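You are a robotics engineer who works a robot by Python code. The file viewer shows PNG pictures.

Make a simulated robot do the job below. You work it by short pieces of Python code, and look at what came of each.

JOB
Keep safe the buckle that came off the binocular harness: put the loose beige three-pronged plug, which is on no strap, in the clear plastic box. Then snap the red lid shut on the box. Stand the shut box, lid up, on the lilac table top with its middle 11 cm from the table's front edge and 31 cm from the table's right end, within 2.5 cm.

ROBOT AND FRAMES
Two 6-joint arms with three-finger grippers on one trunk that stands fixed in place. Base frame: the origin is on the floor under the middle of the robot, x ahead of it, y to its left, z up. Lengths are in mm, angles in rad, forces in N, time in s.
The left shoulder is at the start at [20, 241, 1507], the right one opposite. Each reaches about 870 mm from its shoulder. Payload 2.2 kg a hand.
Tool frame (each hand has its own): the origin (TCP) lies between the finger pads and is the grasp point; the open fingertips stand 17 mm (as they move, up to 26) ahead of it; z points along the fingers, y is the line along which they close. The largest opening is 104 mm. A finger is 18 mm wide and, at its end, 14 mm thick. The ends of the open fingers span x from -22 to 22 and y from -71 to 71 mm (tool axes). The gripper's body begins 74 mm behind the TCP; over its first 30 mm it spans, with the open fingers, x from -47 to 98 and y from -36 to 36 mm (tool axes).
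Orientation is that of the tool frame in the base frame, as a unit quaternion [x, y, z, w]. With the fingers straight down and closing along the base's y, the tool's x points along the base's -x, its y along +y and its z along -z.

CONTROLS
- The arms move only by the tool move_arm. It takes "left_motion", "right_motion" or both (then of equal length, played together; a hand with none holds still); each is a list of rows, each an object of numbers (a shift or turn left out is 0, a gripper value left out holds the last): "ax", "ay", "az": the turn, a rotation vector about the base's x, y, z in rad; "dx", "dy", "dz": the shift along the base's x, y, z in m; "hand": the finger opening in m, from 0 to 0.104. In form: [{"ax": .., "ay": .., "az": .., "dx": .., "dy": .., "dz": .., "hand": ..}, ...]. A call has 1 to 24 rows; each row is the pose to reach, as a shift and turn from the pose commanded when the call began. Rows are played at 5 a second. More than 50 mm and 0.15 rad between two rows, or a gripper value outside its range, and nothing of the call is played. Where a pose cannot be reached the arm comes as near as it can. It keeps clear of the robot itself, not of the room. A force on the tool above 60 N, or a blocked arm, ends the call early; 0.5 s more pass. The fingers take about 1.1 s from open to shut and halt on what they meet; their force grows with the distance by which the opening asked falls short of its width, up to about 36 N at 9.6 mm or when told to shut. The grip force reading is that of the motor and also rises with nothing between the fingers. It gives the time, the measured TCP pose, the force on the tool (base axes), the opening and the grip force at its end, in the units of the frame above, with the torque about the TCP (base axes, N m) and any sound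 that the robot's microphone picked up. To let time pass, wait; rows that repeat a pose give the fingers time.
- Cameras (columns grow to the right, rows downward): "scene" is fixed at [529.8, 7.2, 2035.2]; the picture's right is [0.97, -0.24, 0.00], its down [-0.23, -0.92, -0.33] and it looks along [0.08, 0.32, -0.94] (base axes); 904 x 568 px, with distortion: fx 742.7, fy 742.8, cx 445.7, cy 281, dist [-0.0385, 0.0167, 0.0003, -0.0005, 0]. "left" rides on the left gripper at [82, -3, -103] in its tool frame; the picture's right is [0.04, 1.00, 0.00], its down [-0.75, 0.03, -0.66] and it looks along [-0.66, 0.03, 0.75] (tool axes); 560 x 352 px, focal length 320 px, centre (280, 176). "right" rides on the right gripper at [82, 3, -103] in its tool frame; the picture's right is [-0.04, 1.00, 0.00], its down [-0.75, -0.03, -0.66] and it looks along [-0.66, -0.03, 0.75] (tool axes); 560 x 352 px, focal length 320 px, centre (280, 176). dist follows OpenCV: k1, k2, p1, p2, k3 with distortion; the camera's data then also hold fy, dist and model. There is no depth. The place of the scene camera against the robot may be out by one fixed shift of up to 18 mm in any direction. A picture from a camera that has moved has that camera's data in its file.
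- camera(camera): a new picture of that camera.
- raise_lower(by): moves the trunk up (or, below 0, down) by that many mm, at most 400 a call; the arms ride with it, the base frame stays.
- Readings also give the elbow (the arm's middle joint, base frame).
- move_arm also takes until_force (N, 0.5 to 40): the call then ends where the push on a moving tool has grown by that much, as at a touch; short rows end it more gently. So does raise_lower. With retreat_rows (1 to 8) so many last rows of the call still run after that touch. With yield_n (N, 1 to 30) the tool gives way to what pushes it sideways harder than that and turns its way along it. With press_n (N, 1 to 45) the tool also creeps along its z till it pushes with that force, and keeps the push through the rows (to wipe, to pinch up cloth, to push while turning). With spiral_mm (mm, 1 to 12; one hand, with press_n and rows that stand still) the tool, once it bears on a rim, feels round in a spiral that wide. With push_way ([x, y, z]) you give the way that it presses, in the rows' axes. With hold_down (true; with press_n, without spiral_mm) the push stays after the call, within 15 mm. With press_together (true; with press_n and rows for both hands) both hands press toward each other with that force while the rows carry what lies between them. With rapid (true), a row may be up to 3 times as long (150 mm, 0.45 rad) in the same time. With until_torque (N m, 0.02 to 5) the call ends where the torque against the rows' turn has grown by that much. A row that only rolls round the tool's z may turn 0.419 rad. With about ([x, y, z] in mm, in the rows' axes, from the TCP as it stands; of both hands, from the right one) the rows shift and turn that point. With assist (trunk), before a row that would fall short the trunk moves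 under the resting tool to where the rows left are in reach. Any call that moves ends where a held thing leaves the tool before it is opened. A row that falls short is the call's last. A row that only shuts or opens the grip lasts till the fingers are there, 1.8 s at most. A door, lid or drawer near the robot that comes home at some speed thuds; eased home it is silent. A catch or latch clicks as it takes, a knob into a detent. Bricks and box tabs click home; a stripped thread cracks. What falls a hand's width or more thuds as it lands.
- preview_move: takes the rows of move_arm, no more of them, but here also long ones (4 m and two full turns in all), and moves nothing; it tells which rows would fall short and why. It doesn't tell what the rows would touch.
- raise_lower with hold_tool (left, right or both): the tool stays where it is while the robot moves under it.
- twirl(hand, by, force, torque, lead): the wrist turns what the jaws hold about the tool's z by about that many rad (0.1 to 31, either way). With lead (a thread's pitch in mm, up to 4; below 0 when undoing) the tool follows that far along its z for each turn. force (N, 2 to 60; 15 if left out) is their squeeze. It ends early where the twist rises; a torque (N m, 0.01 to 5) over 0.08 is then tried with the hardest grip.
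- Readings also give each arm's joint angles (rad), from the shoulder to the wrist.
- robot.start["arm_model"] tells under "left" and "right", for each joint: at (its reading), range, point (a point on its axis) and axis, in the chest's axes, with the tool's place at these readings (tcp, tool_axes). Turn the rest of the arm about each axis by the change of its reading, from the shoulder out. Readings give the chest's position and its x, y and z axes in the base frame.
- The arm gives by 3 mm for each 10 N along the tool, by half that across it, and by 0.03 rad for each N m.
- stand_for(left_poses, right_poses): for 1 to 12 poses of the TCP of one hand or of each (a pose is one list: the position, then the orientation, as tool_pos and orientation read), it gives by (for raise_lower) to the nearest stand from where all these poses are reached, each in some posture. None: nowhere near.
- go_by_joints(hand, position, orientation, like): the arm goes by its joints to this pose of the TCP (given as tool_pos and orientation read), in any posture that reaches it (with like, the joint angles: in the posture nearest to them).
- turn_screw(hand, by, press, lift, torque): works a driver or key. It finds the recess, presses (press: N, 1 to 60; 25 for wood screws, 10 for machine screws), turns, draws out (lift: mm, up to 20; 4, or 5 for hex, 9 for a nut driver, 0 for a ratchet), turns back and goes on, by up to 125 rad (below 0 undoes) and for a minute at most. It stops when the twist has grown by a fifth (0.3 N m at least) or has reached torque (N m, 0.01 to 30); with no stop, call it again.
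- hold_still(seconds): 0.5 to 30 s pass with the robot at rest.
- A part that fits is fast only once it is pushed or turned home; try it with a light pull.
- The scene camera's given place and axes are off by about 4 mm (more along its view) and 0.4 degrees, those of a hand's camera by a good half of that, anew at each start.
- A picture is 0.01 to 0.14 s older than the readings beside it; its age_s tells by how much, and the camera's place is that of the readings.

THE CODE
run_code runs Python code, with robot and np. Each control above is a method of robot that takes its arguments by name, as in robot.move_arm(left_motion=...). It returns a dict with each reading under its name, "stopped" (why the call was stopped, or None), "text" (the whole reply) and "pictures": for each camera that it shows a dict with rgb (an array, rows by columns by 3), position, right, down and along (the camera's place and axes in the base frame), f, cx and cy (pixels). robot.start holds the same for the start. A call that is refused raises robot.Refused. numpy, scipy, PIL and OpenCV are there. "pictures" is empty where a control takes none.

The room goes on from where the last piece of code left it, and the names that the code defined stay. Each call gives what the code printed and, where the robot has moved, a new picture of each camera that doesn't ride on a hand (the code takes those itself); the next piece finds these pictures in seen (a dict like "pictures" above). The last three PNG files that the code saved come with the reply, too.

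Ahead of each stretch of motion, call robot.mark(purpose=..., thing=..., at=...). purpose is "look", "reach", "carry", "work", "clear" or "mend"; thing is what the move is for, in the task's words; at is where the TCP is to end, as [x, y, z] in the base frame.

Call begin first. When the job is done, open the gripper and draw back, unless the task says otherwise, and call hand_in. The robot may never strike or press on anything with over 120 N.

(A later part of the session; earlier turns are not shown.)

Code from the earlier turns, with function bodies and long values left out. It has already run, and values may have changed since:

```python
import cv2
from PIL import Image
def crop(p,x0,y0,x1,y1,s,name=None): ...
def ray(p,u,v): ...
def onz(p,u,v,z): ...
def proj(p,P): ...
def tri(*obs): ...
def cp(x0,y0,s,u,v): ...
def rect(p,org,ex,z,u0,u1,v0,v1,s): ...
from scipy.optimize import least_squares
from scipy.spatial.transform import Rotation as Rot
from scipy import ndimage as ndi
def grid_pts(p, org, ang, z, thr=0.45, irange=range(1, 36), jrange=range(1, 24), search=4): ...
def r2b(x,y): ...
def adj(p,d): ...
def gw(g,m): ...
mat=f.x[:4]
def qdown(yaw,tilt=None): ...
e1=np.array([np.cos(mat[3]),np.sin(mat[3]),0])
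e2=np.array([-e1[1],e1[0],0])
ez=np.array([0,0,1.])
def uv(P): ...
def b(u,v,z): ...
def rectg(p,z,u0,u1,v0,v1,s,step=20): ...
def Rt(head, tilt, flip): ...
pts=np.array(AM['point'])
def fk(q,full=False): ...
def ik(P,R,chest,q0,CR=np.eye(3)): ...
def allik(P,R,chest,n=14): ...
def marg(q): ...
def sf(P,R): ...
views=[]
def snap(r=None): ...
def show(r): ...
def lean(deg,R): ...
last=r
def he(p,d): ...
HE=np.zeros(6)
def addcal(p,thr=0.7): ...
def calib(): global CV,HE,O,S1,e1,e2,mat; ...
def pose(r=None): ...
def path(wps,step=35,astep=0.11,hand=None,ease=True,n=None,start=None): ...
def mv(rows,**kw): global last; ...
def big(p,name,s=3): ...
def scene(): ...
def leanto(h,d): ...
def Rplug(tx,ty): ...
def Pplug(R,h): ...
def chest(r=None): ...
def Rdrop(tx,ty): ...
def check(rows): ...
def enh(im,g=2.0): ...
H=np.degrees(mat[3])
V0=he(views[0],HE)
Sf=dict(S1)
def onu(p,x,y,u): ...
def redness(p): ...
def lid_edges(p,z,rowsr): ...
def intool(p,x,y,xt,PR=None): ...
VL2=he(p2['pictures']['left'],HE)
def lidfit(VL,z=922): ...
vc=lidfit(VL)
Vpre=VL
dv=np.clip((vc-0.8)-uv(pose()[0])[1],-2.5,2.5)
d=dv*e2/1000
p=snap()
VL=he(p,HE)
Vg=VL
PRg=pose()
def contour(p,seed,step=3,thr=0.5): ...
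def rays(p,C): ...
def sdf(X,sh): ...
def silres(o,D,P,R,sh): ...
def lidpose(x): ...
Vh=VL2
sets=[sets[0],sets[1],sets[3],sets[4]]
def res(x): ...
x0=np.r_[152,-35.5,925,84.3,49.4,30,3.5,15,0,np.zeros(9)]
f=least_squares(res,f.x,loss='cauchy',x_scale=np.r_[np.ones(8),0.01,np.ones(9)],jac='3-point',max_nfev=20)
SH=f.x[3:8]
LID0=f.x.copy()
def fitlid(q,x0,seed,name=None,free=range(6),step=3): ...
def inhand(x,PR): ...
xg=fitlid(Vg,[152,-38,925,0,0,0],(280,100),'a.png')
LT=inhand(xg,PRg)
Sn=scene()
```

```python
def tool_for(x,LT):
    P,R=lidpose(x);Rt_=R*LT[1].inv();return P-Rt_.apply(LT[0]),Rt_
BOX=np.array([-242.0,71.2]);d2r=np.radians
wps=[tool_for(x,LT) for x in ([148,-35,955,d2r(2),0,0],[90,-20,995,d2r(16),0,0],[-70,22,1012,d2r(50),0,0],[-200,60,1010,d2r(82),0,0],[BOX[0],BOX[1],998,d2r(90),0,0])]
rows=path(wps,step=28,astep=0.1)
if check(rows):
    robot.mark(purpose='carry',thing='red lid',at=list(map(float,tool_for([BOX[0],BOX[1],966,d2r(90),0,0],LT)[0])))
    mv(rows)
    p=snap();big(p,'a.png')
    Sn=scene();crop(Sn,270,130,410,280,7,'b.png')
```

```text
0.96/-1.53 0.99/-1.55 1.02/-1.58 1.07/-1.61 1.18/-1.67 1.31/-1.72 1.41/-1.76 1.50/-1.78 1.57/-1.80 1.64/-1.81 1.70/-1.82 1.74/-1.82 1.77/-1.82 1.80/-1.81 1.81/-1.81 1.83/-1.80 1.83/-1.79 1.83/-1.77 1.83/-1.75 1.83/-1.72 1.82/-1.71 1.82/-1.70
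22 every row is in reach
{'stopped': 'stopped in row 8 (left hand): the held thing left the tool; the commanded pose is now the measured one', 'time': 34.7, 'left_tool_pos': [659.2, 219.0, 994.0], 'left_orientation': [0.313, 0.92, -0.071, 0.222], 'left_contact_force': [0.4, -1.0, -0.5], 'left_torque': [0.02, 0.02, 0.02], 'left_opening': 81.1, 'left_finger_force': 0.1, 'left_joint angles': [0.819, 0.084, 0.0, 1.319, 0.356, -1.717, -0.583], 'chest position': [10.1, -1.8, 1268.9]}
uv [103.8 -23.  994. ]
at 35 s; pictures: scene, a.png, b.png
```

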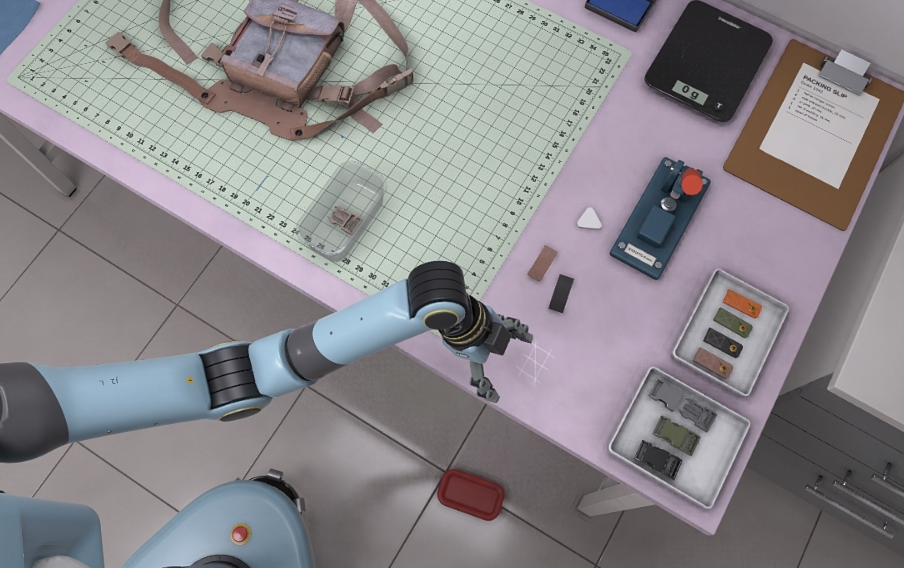

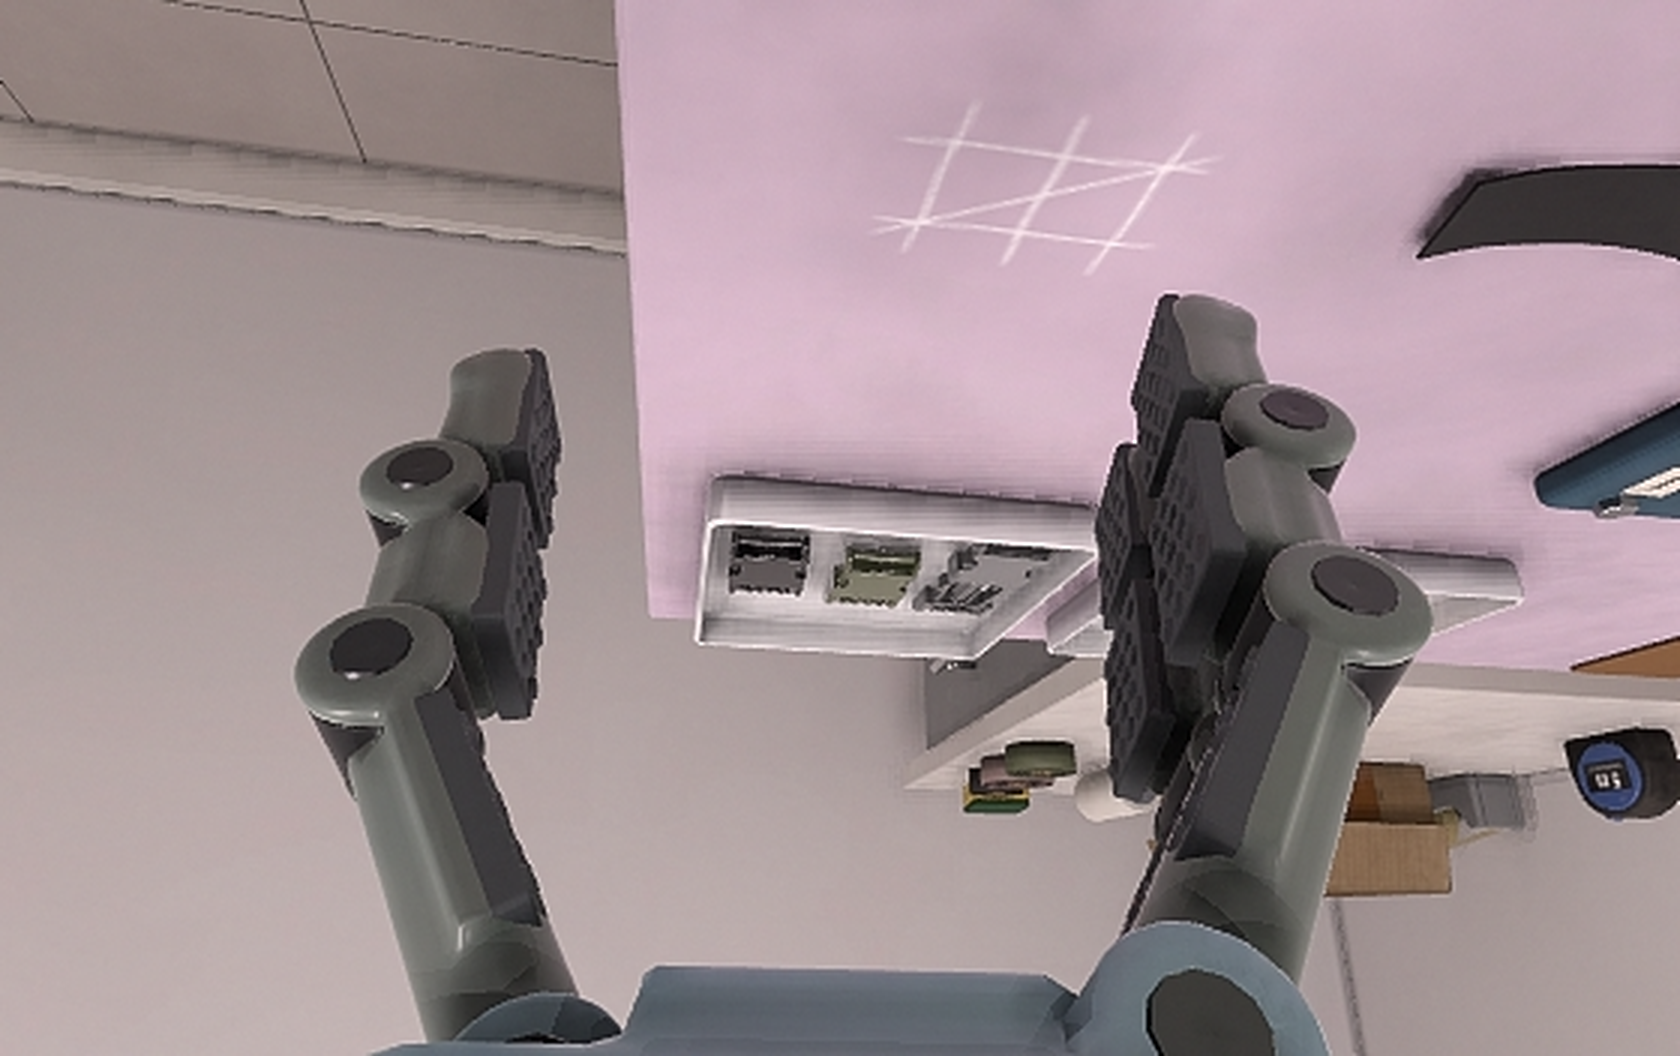

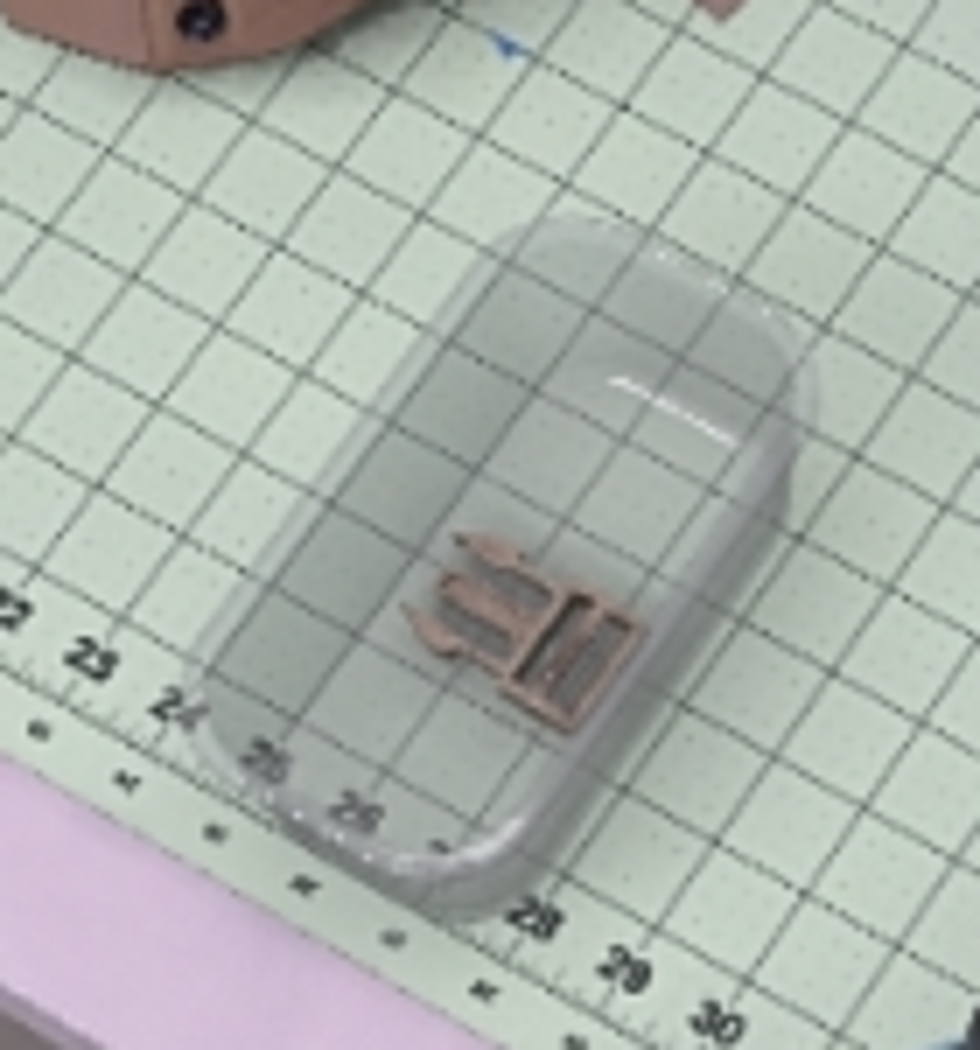

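```python
print(last['text'])
Sn=scene();crop(Sn,420,450,520,540,10,'a.png')
FL=onz(Sn,471,494.5,20);print(FL,uv(FL))
for hand,sy in (('left',241),('right',-241)):
    for z in (25,60,120,200,300):
        o=[]
        for t in (0,15,30,45):
            hd=np.degrees(np.arctan2(FL[1]-sy,FL[0]-200))
            ps=[[float(FL[0]),float(FL[1]),z]+list(Rt(hd,t,0).as_quat())]
            o.append((t,robot.stand_for(**{hand+'_poses':ps})['by']))
        print(hand,z,o)
pr=robot.camera(camera='right')['pictures']['right'];big(pr,'b.png',2)
```

```text
time: 34.7
left_tool_pos: [659.2, 219.0, 994.0]
left_orientation: [0.313, 0.92, -0.071, 0.222]
left_contact_force: [0.4, -1.0, -0.5]
left_torque: [0.02, 0.02, 0.02]
left_opening: 81.1
left_finger_force: 0.1
left_joint angles: [0.819, 0.084, 0.0, 1.319, 0.356, -1.717, -0.583]
left_elbow: [291.7, 269.9, 1050.0]
right_tool_pos: [514.7, -242.4, 869.0]
right_orientation: [-0.001, 1.0, 0.002, -0.005]
right_contact_force: [0.4, -0.3, 0.4]
right_torque: [0.02, 0.0, -0.03]
right_opening: 104.0
right_finger_force: 0.0
right_joint angles: [0.515, 0.002, 0.0, 1.511, 0.003, -2.004, 0.0]
right_elbow: [213.7, -243.4, 979.6]
left joints allow a turn about the tool's z of: [2.269, -3.491]
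trunk travel left (down, up): [-461.0, 281.0]
chest position: [10.1, -1.8, 1268.9]
chest axes: [[0.9995, -0.0001, -0.0322], [0.0001, 1.0, 0.0012], [0.0322, -0.0012, 0.9995]]
stopped in row 8 (left hand): the held thing left the tool; the commanded pose is now the measured one
[616.2601  98.2192  20.    ] [ 159.0995 -138.5843   20.    ]
left 25 [(0, None), (15, None), (30, None), (45, None)]
left 60 [(0, None), (15, None), (30, None), (45, None)]
left 120 [(0, None), (15, None), (30, None), (45, None)]
left 200 [(0, None), (15, None), (30, None), (45, -400.0)]
left 300 [(0, -400.0), (15, -400.0), (30, None), (45, None)]
right 25 [(0, None), (15, None), (30, None), (45, None)]
right 60 [(0, None), (15, None), (30, None), (45, None)]
right 120 [(0, None), (15, None), (30, None), (45, None)]
right 200 [(0, None), (15, None), (30, None), (45, None)]
right 300 [(0, None), (15, None), (30, None), (45, None)]
at 35 s; pictures: scene, a.png, b.png
```

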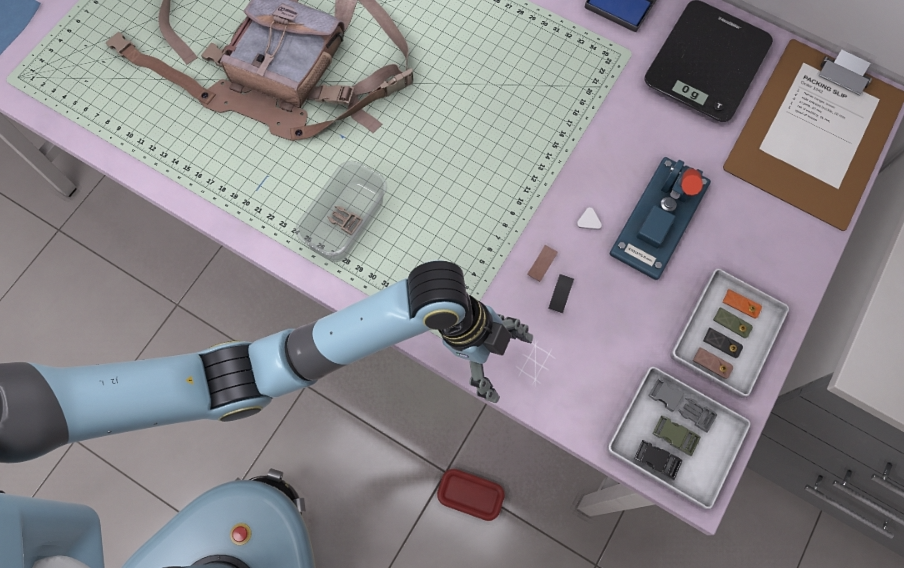

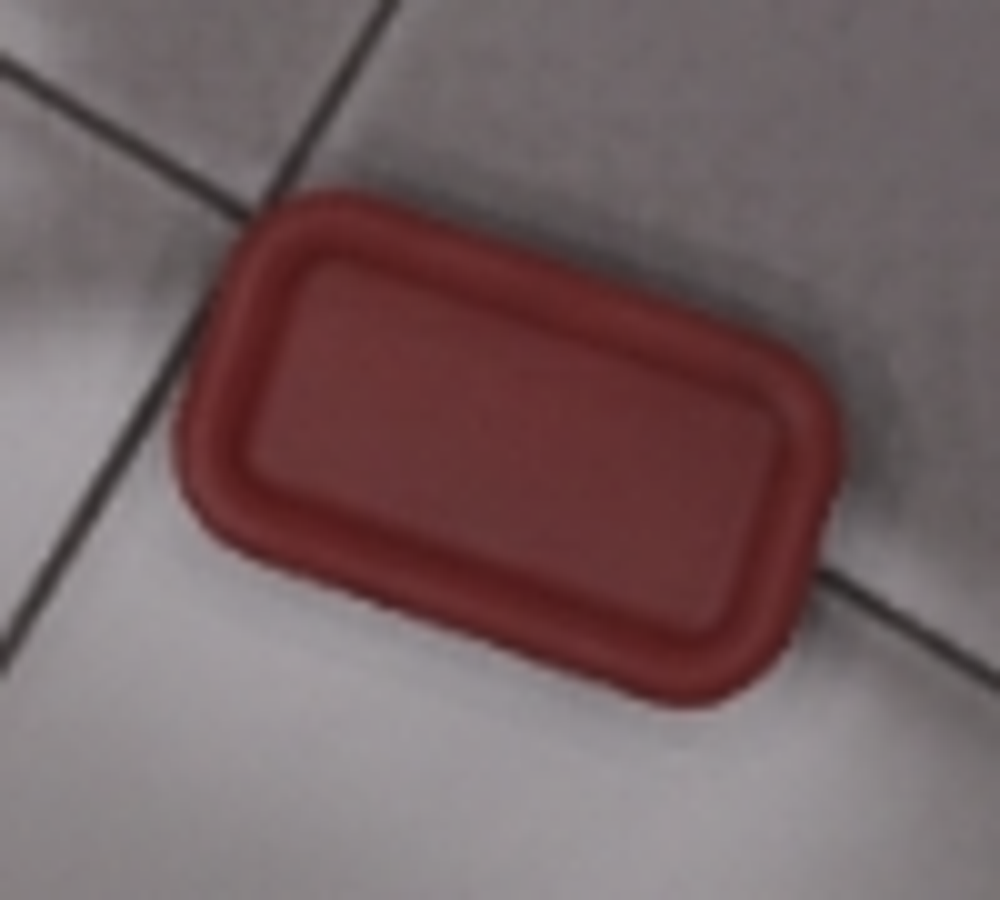

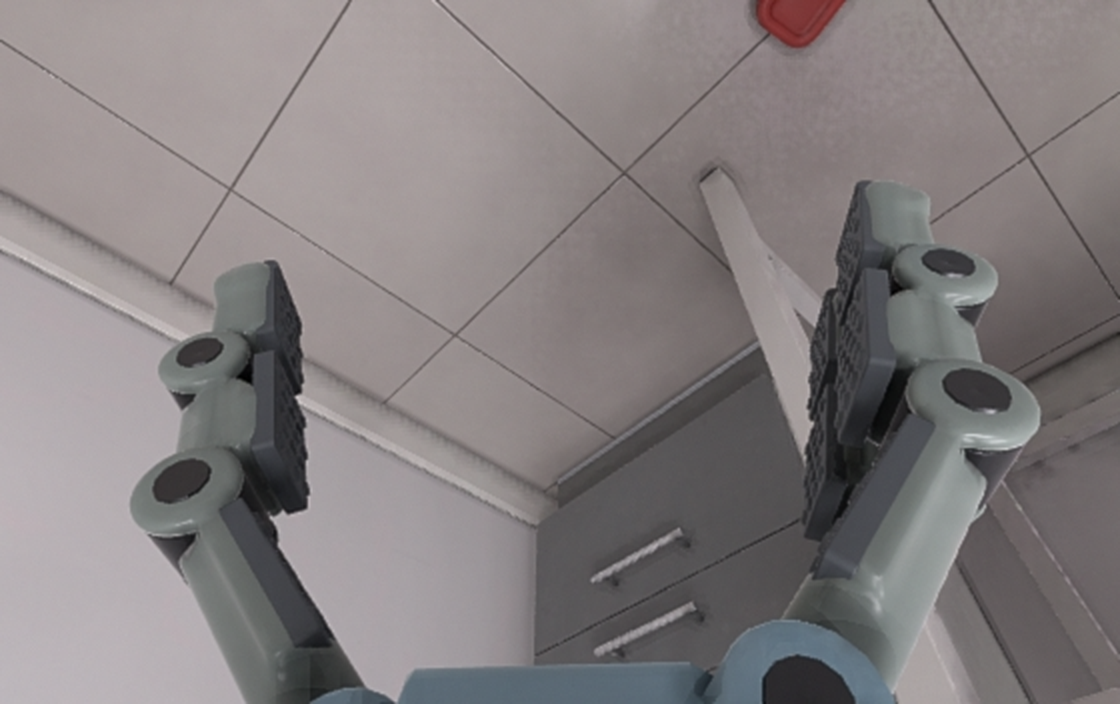

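```python
print(onz(Sn,*cp(420,450,10,200,340),22),onz(Sn,*cp(420,450,10,820,555),22))
for px in [(314,545),(303,500),(290,480),(275,470),(240,480)]: print('base',px,onz(Sn,*px,100),onz(Sn,*px,300))
def pv_to(P,R):
    P0,R0=pose();d=(np.array(P)-P0)/1000;a=(R*R0.inv()).as_rotvec()
    return robot.preview_move(left_motion=[dict(dx=d[0],dy=d[1],dz=d[2],ax=a[0],ay=a[1],az=a[2])])['text']
for P,t in [([616,98,30],28),([560,135,45],28),([560,135,100],28),([450,200,30],15),([400,240,30],10)]:
    print(P,pv_to(P,Rt(-15,t,0)))
S_=np.array([150,241,850.]);bd=[]
for hd in (0,-25,25):
  for t in (15,30,45,60,80,100):
    R=Rt(hd,t,0);dv=R.as_matrix()[:,2];best=None
    for L in range(1000,690,-15):
        by=sf(S_+L*dv,R)
        if by is not None: best=(L,by);break
    print(hd,t,best,None if best is None else np.round(S_+(best[0]-212)*dv))
    if best: bd.append((S_+(best[0]-212)*dv,best[1]))
```

```text
[542.9534 145.0539  22.    ] [686.7385  53.0522  22.    ]
base (314, 545) [206.3928  70.5909 100.    ] [238.698   63.3661 300.    ]
base (303, 500) [199.6183 182.6189 100.    ] [232.6238 163.814  300.    ]
base (290, 480) [176.5124 238.6042 100.    ] [211.9063 214.0122 300.    ]
base (275, 470) [143.7582 272.091  100.    ] [182.5379 244.0376 300.    ]
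base (240, 480) [ 53.1439 268.7367 100.    ] [101.2901 241.03   300.    ]
[616, 98, 30] left hand would fall short: row 1 (row 1: the arm is stretched; short by 654.0 mm and 0.262 rad; no clear posture reaches the last pose from here; with assist the robot looks for a place from which the rows are in reach)
[560, 135, 45] left hand would fall short: row 1 (row 1: the arm is stretched; short by 611.0 mm and 0.244 rad; no clear posture reaches the last pose from here; with assist the robot looks for a place from which the rows are in reach)
[560, 135, 100] left hand would fall short: row 1 (row 1: the arm is stretched; short by 553.0 mm and 0.244 rad; the last pose is in reach with the trunk moved by -450.0 mm; with assist the robot looks for a place from which the rows are in reach)
[450, 200, 30] left hand would fall short: row 1 (row 1: the arm is stretched; short by 591.0 mm and 0.262 rad; the last pose is in reach with the trunk moved by -450.0 mm; with assist the robot looks for a place from which the rows are in reach)
[400, 240, 30] left hand would fall short: row 1 (row 1: the arm is stretched; short by 578.0 mm and 0.279 rad; the last pose is in reach with the trunk moved by -450.0 mm; with assist the robot looks for a place from which the rows are in reach)
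0 15 (820, -400.0) [307. 241. 263.]
0 30 (805, -400.0) [446. 241. 336.]
0 45 (805, -400.0) [569. 241. 431.]
0 60 (805, -400.0) [664. 241. 553.]
0 80 (805, -400.0) [734. 241. 747.]
0 100 (805, -400.0) [734. 241. 953.]
-25 15 (820, -400.0) [293. 174. 263.]
-25 30 None None
-25 45 None None
-25 60 None None
-25 80 None None
-25 100 None None
25 15 (820, -400.0) [293. 308. 263.]
25 30 (805, -400.0) [419. 366. 336.]
25 45 (805, -400.0) [530. 418. 431.]
25 60 (805, -400.0) [615. 458. 554.]
25 80 (805, -400.0) [679. 488. 747.]
25 100 (805, -400.0) [679. 488. 953.]
at 35 s; pictures: scene
```

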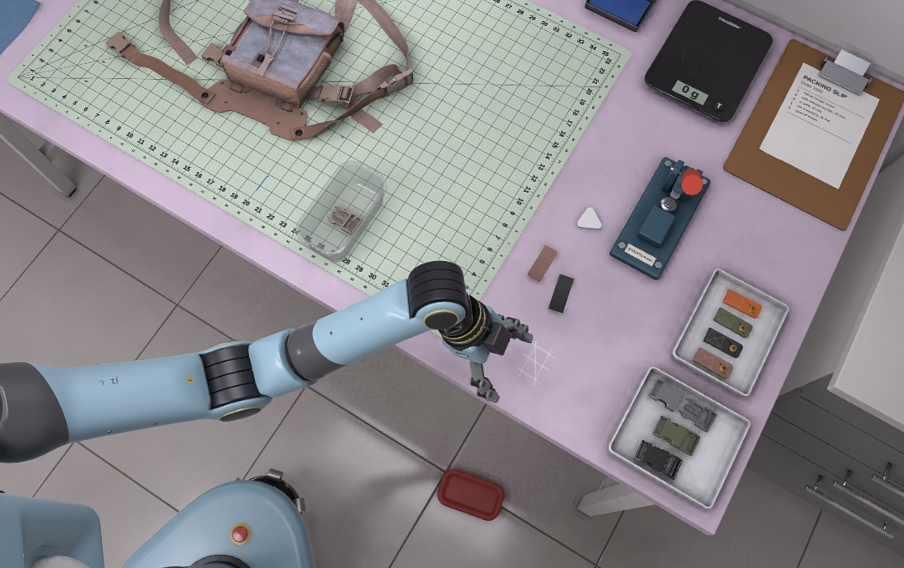

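```python
import re,time
bd=[]
t0=time.time()
for hd,t in [(0,12),(0,30),(-15,30),(0,50),(0,70),(20,30)]:
    R=Rt(hd,t,0);dv=R.as_matrix()[:,2];lo,hi=800,960;tx=None
    for k in range(7):
        L=(lo+hi)/2;s=pv_to(S_+L*dv,R)
        if 'trunk moved by' in s: lo=L;tx=re.search(r'moved by (\S+)',s).group(1)
        else: hi=L
    W_=S_+(lo-212)*dv;bd.append(W_);print(hd,t,lo,tx,np.round(W_))
bd=np.array(bd)
f=least_squares(lambda x:np.linalg.norm(bd-[x[0],241,x[1]],axis=1)-x[2],[140,810,655]);print(f.x,f.fun)
f=least_squares(lambda x:np.linalg.norm(bd-[x[0],241,x[1]],axis=1)-660,[140,810]);print(f.x,f.fun,time.time()-t0)
```

```text
0 12 913.75 -450.0 [296. 241. 164.]
0 30 905.0 -450.0 [496. 241. 250.]
-15 30 906.25 -450.0 [485. 151. 249.]
0 50 892.5 -450.0 [671. 241. 413.]
0 70 877.5 -450.0 [775. 241. 622.]
20 30 905.0 -450.0 [476. 360. 250.]
[138.8522 807.7587 662.9808] [ 0.0611 -0.2739  0.7761  0.0858 -0.0235 -0.6255]
[141.0834 805.5019] [ 0.3228 -0.3969  0.6922 -0.0699  0.1858 -0.6795] 14.495208501815796
at 35 s; pictures: scene
```

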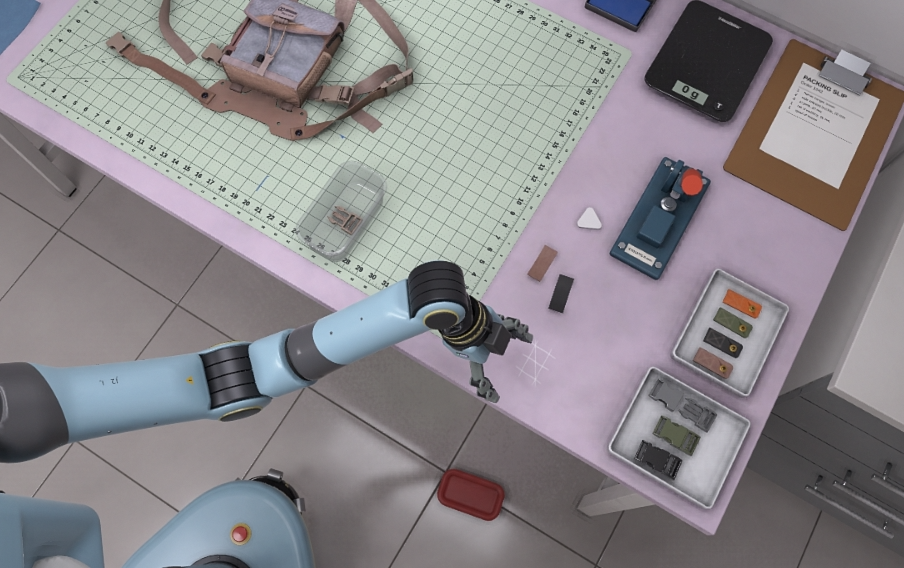

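```python
RF=Rt(-22,27,0)
wps=[([565,178,1000],Rt(-30,28,0)),([492,160,945],Rt(-26,29,0)),([465,158,810],Rt(-24,28,0)),([470,160,640],RF)]
print([np.round(uv(np.array(w[0],float))) for w in wps])
rows=path(wps,step=34,astep=0.1)
if check(rows):
    robot.mark(purpose='mend',thing='red lid',at=[470.,160.,180.])
    r=mv(rows)
    if r['stopped'] is None:
        r=robot.raise_lower(by=-400);last=r;show(r);print(r['trunk travel left (down, up)'],r['chest axes'],r['right_tool_pos'])
```

```text
[array([  66., -119., 1000.]), array([  28., -183.,  945.]), array([  10., -204.,  810.]), array([  12., -199.,  640.])]
1.33/-1.72 1.40/-1.75 1.49/-1.78 1.60/-1.83 1.73/-1.87 1.86/-1.91 1.97/-1.91 2.04/-1.85 2.05/-1.78 2.02/-1.69 1.98/-1.59 1.91/-1.48 1.82/-1.38 1.73/-1.28 1.62/-1.18 1.52/-1.09 1.42/-1.01 1.35/-0.96 1.30/-0.92 1.29/-0.91
20 left hand would fall short: row 9, 10, 11, 12, 13, 14, 15 (row 9: the arm would meet the robot's body; short by 28.0 mm and 0.017 rad; another posture of the arm reaches the last pose; with assist the robot looks for a place from which the rows are in reach)
at 35 s; pictures: scene
```

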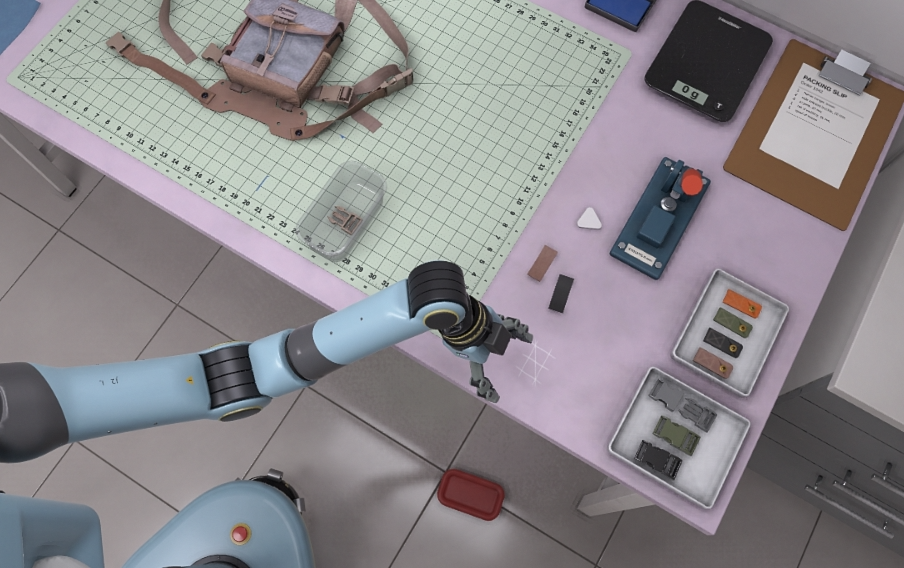

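```python
RF=Rt(-22,27,0)
wps=[([560,208,1000],Rt(-30,28,0)),([468,208,945],Rt(-26,29,0)),([445,212,810],Rt(-24,28,0)),([462,200,640],RF)]
print([np.round(uv(np.array(w[0],float))) for w in wps])
rows=path(wps,step=34,astep=0.1)
if check(rows):
    robot.mark(purpose='mend',thing='red lid',at=[462.,200.,180.])
    r=mv(rows)
    if r['stopped'] is None:
        r=robot.raise_lower(by=-400);last=r;show(r);print(r['trunk travel left (down, up)'],r['chest axes'],r['right_tool_pos'])
```

```text
[array([  42., -101., 1000.]), array([ -23., -166.,  945.]), array([ -42., -180.,  810.]), array([ -22., -176.,  640.])]
1.34/-1.72 1.40/-1.75 1.50/-1.79 1.63/-1.83 1.77/-1.88 1.91/-1.92 2.04/-1.92 2.12/-1.87 2.13/-1.81 2.11/-1.71 2.06/-1.61 1.99/-1.50 1.90/-1.39 1.80/-1.29 1.69/-1.19 1.58/-1.10 1.47/-1.02 1.40/-0.97 1.34/-0.94 1.33/-0.92
20 every row is in reach
{'stopped': None, 'time': 39.9, 'left_tool_pos': [459.8, 201.4, 640.9], 'left_orientation': [0.188, 0.953, -0.047, 0.234], 'left_contact_force': [-0.4, 1.1, 0.1], 'left_torque': [-0.01, -0.01, 0.02], 'left_opening': 81.1, 'left_finger_force': 0.1, 'left_joint angles': [0.052, -0.005, 0.0, 1.337, 0.215, -0.918, -0.482], 'chest position': [8.5, 0.2, 1269.3]}
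uv [ -24.4 -176.7  640.9]
{'stopped': None, 'time': 45.3, 'left_tool_pos': [460.1, 202.6, 241.9], 'left_orientation': [0.186, 0.954, -0.045, 0.231], 'left_contact_force': [-0.5, -0.7, -0.5], 'left_torque': [-0.02, 0.03, -0.02], 'left_opening': 81.1, 'left_finger_force': 0.0, 'left_joint angles': [0.15, -0.009, 0.0, 1.625, 0.206, -0.946, -0.473], 'chest position': [100.4, 0.3, 868.3]}
[-61.0, 681.0] [[0.9227, 0.0, -0.3855], [0.0, 1.0, 0.0], [0.3855, 0.0, 0.9227]] [437.6, -241.9, 323.8]
at 45 s; pictures: scene
```

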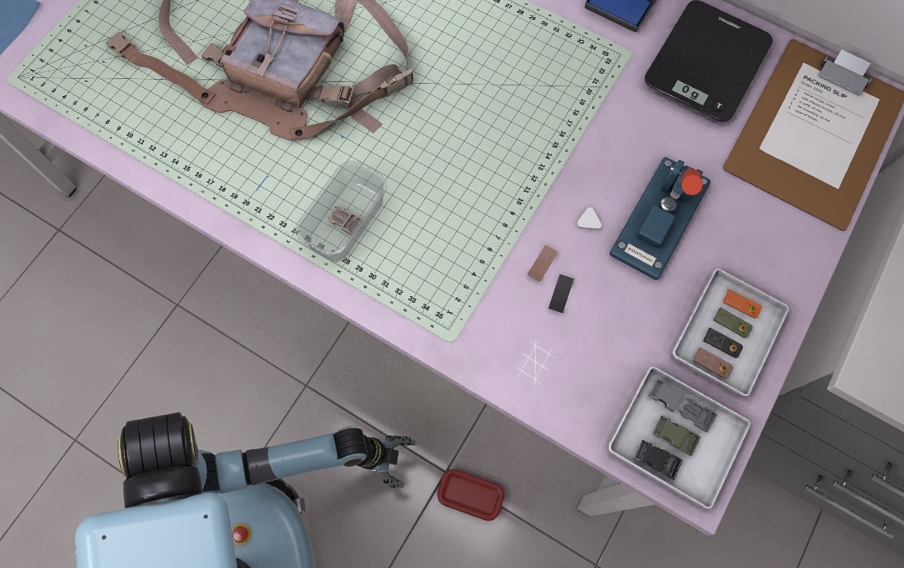

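```python
r=robot.raise_lower(by=-61);last=r;show(r);print(r['trunk travel left (down, up)'],r['chest axes'],r['right_tool_pos'])
c,CR=chest();SHO=c+CR@pts[1];print('shoulder',SHO)
p=snap();big(p,'a.png',2)
Sn=scene()
u0=uv(FL)
xf=fitlid(Sn,[u0[0],u0[1],26,d2r(12),0,0],(471,494),None,[0,1,3],1);print(lidpose(xf)[0],np.degrees(xf[3])+H)
```

```text
{'stopped': None, 'time': 46.6, 'left_tool_pos': [461.7, 201.8, 180.0], 'left_orientation': [0.186, 0.954, -0.045, 0.231], 'left_contact_force': [-0.2, 0.5, -0.3], 'left_torque': [0.01, 0.01, 0.02], 'left_opening': 81.1, 'left_finger_force': 0.0, 'left_joint angles': [0.187, -0.009, 0.0, 1.674, 0.208, -0.937, -0.478], 'chest position': [123.9, -0.2, 808.7]}
[0.0, 742.0] [[0.8816, 0.0, -0.4719], [0.0, 1.0, 0.0], [0.4719, 0.0, 0.8816]] [416.4, -242.0, 241.3]
shoulder [141.2328 240.8    799.7624]
lid [ 157.3373 -139.1792   26.    ] [11.9111  0.      0.    ] n 157 med 0.34827616228128283
[614.5956  99.049   26.    ] -33.23719776651687
at 47 s; pictures: scene, a.png
```

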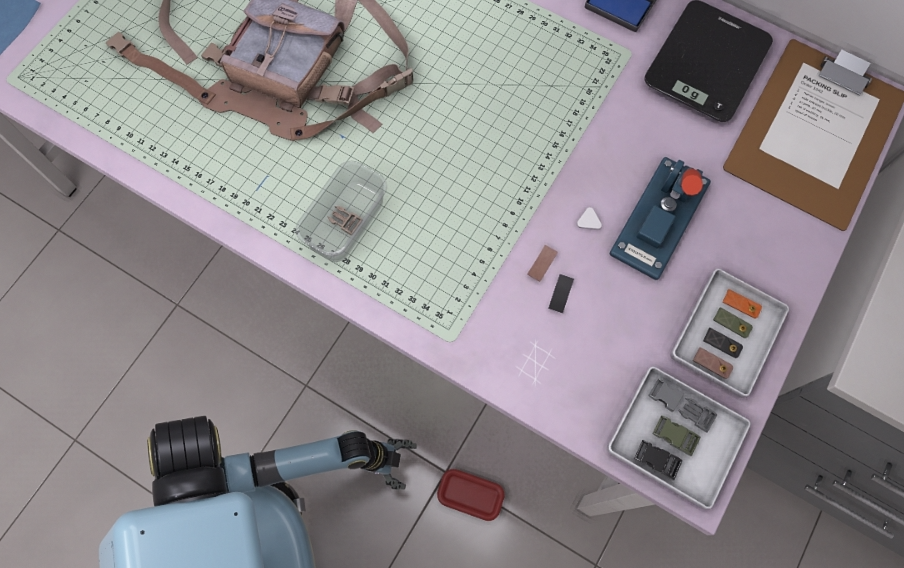

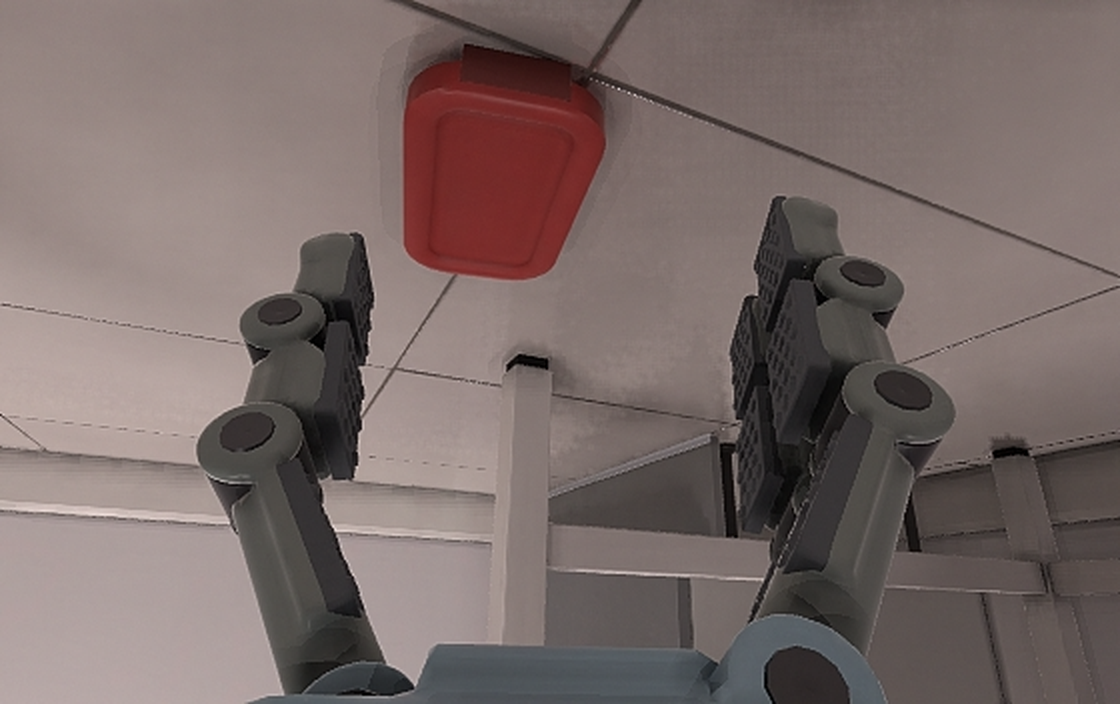

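```python
VF=he(views[-1],HE)
t1=onz(VF,*cp(0,0,2,465,45),0);t2=onz(VF,*cp(0,0,2,571,65),0);print(t1,t2,np.linalg.norm(t1-t2))
xf2=fitlid(VF,xf,(250,90),None,[0,1,2,3],2);PLf,RLf=lidpose(xf2);print(PLf,np.degrees(xf2[3])+H)
ax_l=RLf.as_matrix()[:,0]
CT=PLf-57*ax_l;CT[2]=23;print('contact',CT,np.linalg.norm(CT-SHO))
corner=np.array([21,31.5,24.5])   # tip corner of the paired finger nearest the robot, opening 61
best=[]
for hd in (-35,-28,-20):
    for t in (30,34):
        R=Rt(hd,t,0);P=CT-R.apply(corner);q,e=ik(P,R,c,[0.9,-0.1,0,0.5,0,-0.1,-0.4],CR);print(hd,t,np.round(P),np.round(q,2),round(e,1))
```

```text
[533.6241 124.8851   0.    ] [560.0176 166.186    0.    ] 49.01412756093442
lid [ 157.0493 -137.8732   25.9318] [12.0925  0.      0.    ] n 139 med 0.07253149284317274
[615.3183 100.1743  25.9318] -33.05582190313049
contact [567.5443 131.2652  23.    ] 892.8041623974204
-35 30 [554. 102.  55.] [ 0.77 -0.12  0.    0.51  0.46 -0.39 -0.99] 0.0
-35 34 [553. 103.  55.] [ 0.74 -0.11  0.    0.52  0.69 -0.35 -1.21] 0.0
-28 30 [558. 101.  55.] [ 0.76 -0.14  0.    0.51  0.3  -0.33 -0.74] 0.0
-28 34 [556. 102.  55.] [ 0.74 -0.13  0.    0.53  0.53 -0.28 -0.97] 0.0
-20 30 [562. 100.  55.] [ 0.77 -0.17  0.    0.49  0.04 -0.28 -0.38] 0.0
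-20 34 [560. 100.  55.] [ 0.74 -0.16  0.    0.51  0.21 -0.2  -0.55] 0.0
at 47 s; pictures: none, as the robot has not moved
```

```python
RDr=Rt(-23,29,0);PT=CT-RDr.apply(corner)
rows=path([(PT+[-22,16,52],RDr),(PT+[0,0,14],RDr)],step=26,hand=[(0,81),(0.6,61),(1,61)])
if check(rows):
    robot.mark(purpose='mend',thing='red lid',at=list(map(float,PT)))
    mv(rows)
    rows=path([(PT+[0,0,-4],RDr)],n=6,ease=False)
    if check(rows):
        r=mv(rows,until_force=2.0)
    P,R=pose();print('corner',P+R.apply(corner))
    p=snap();big(p,'a.png')
```

```text
1.65/-0.93 1.61/-0.91 1.53/-0.87 1.44/-0.82 1.33/-0.76 1.20/-0.70 1.06/-0.62 0.88/-0.53 0.73/-0.45 0.67/-0.42
10 every row is in reach
{'stopped': None, 'time': 49.1, 'left_tool_pos': [558.5, 98.8, 70.2], 'left_orientation': [0.194, 0.948, -0.048, 0.246], 'left_contact_force': [0.4, -0.5, 0.1], 'left_torque': [-0.01, 0.01, 0.0], 'left_opening': 60.7, 'left_finger_force': 0.1, 'left_joint angles': [0.688, -0.169, 0.0, 0.698, 0.061, -0.428, -0.459], 'chest position': [123.9, -0.2, 808.6]}
uv [ 118.  -179.1   70.2]
0.67/-0.41 0.63/-0.39 0.59/-0.36 0.54/-0.34 0.48/-0.31 0.41/-0.27
6 every row is in reach
{'stopped': "stopped in row 6 (left hand): the force on the tool changed by as much as was asked; the commanded pose now lies on the row's line, as far along as the tool got", 'time': 50.8, 'left_tool_pos': [560.6, 100.8, 54.7], 'left_orientation': [0.193, 0.949, -0.049, 0.246], 'left_contact_force': [-0.5, 0.4, 1.2], 'left_torque': [0.05, -0.03, -0.01], 'left_opening': 61.4, 'left_finger_force': 0.3, 'left_joint angles': [0.771, -0.161, 0.0, 0.506, 0.101, -0.318, -0.483], 'chest position': [123.9, -0.3, 808.6]}
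uv [ 118.  -176.2   54.7]
corner [566.9593 132.3833  23.1476]
at 51 s; pictures: scene, a.png
```

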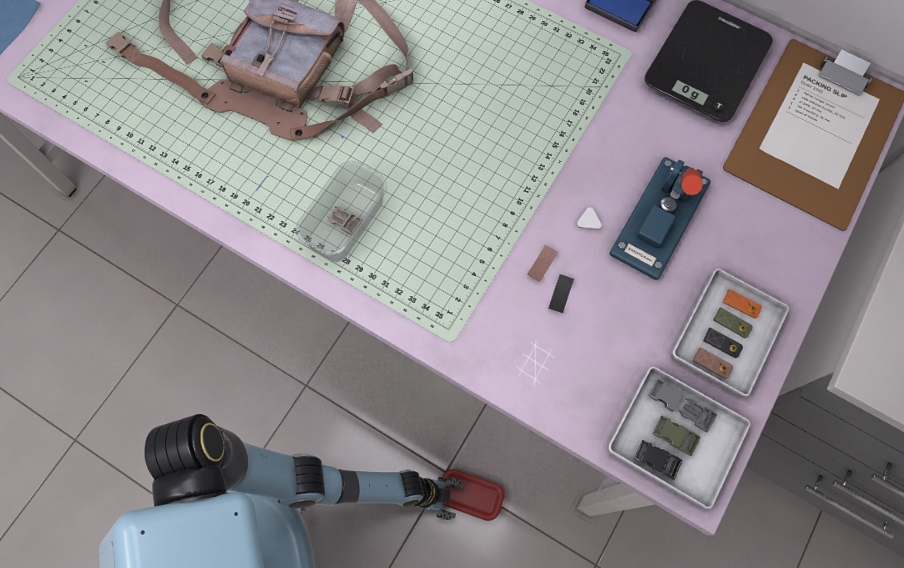

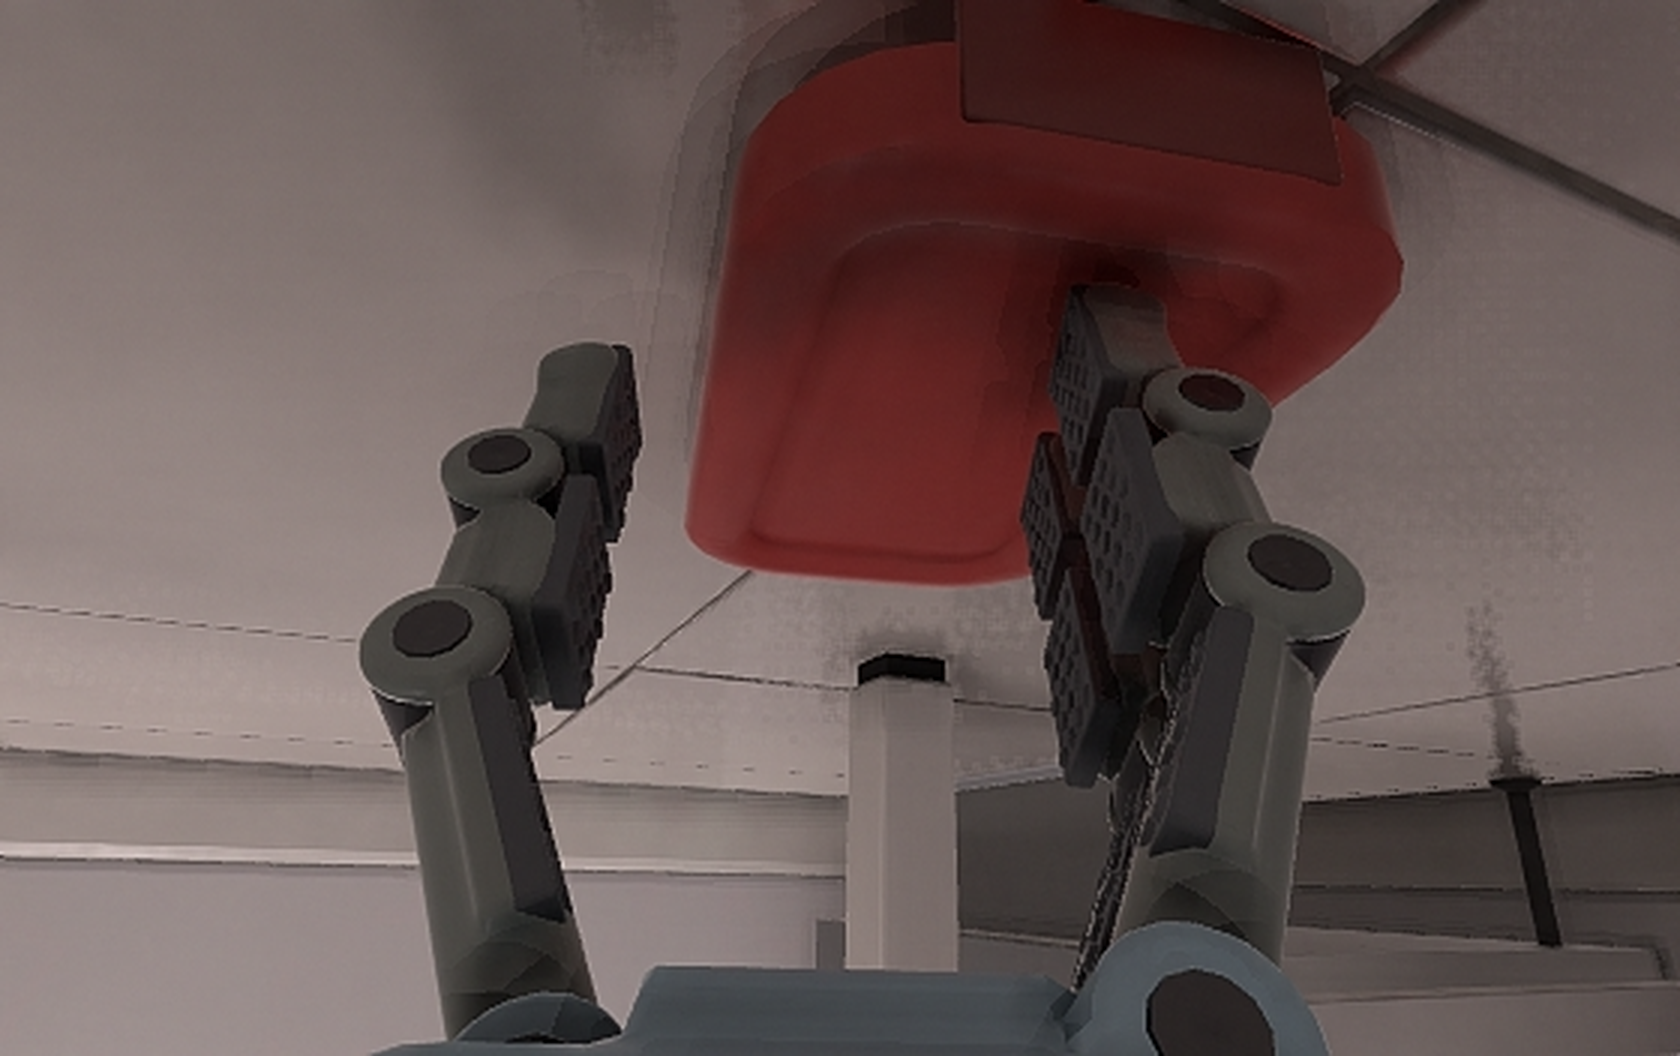

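```python
dd=np.array([395,212,0.])-np.r_[CT[:2],0];dd/=np.linalg.norm(dd)
P0,R0=pose()
rows=[dict(dx=0.,dy=0.)]+[dict(dx=float(dd[0]*s/1000),dy=float(dd[1]*s/1000)) for s in (2,6,11,17,22)]
robot.mark(purpose='mend',thing='red lid',at=list(map(float,P0+22*dd)))
r=mv(rows,press_n=4,push_way=[0,0,-1])
P,R=pose();print('corner',P+R.apply(corner))
p=snap();big(p,'a.png');VF=he(p,HE)
xf3=fitlid(VF,xf2+np.r_[-15,0,0,0,0,0],(300,110),None,[0,1,2,3],2);print(lidpose(xf3)[0],np.degrees(xf3[3])+H)
```

```text
{'stopped': None, 'time': 52.3, 'left_tool_pos': [541.7, 110.0, 53.9], 'left_orientation': [0.194, 0.948, -0.048, 0.249], 'left_contact_force': [-0.5, 0.8, 3.1], 'left_torque': [0.18, -0.02, 0.01], 'left_opening': 61.4, 'left_finger_force': 0.0, 'left_joint angles': [0.672, -0.15, 0.0, 0.658, 0.122, -0.367, -0.517], 'chest position': [123.7, -0.3, 808.7]}
uv [  98.2 -183.1   53.9]
corner [548.3166 141.6093  22.4267]
lid [ 138.8036 -141.3039   25.2623] [12.4635  0.      0.    ] n 149 med 0.19000685306101153
[600.0179 110.6896  25.2623] -32.68474450172991
at 52 s; pictures: scene, a.png
```

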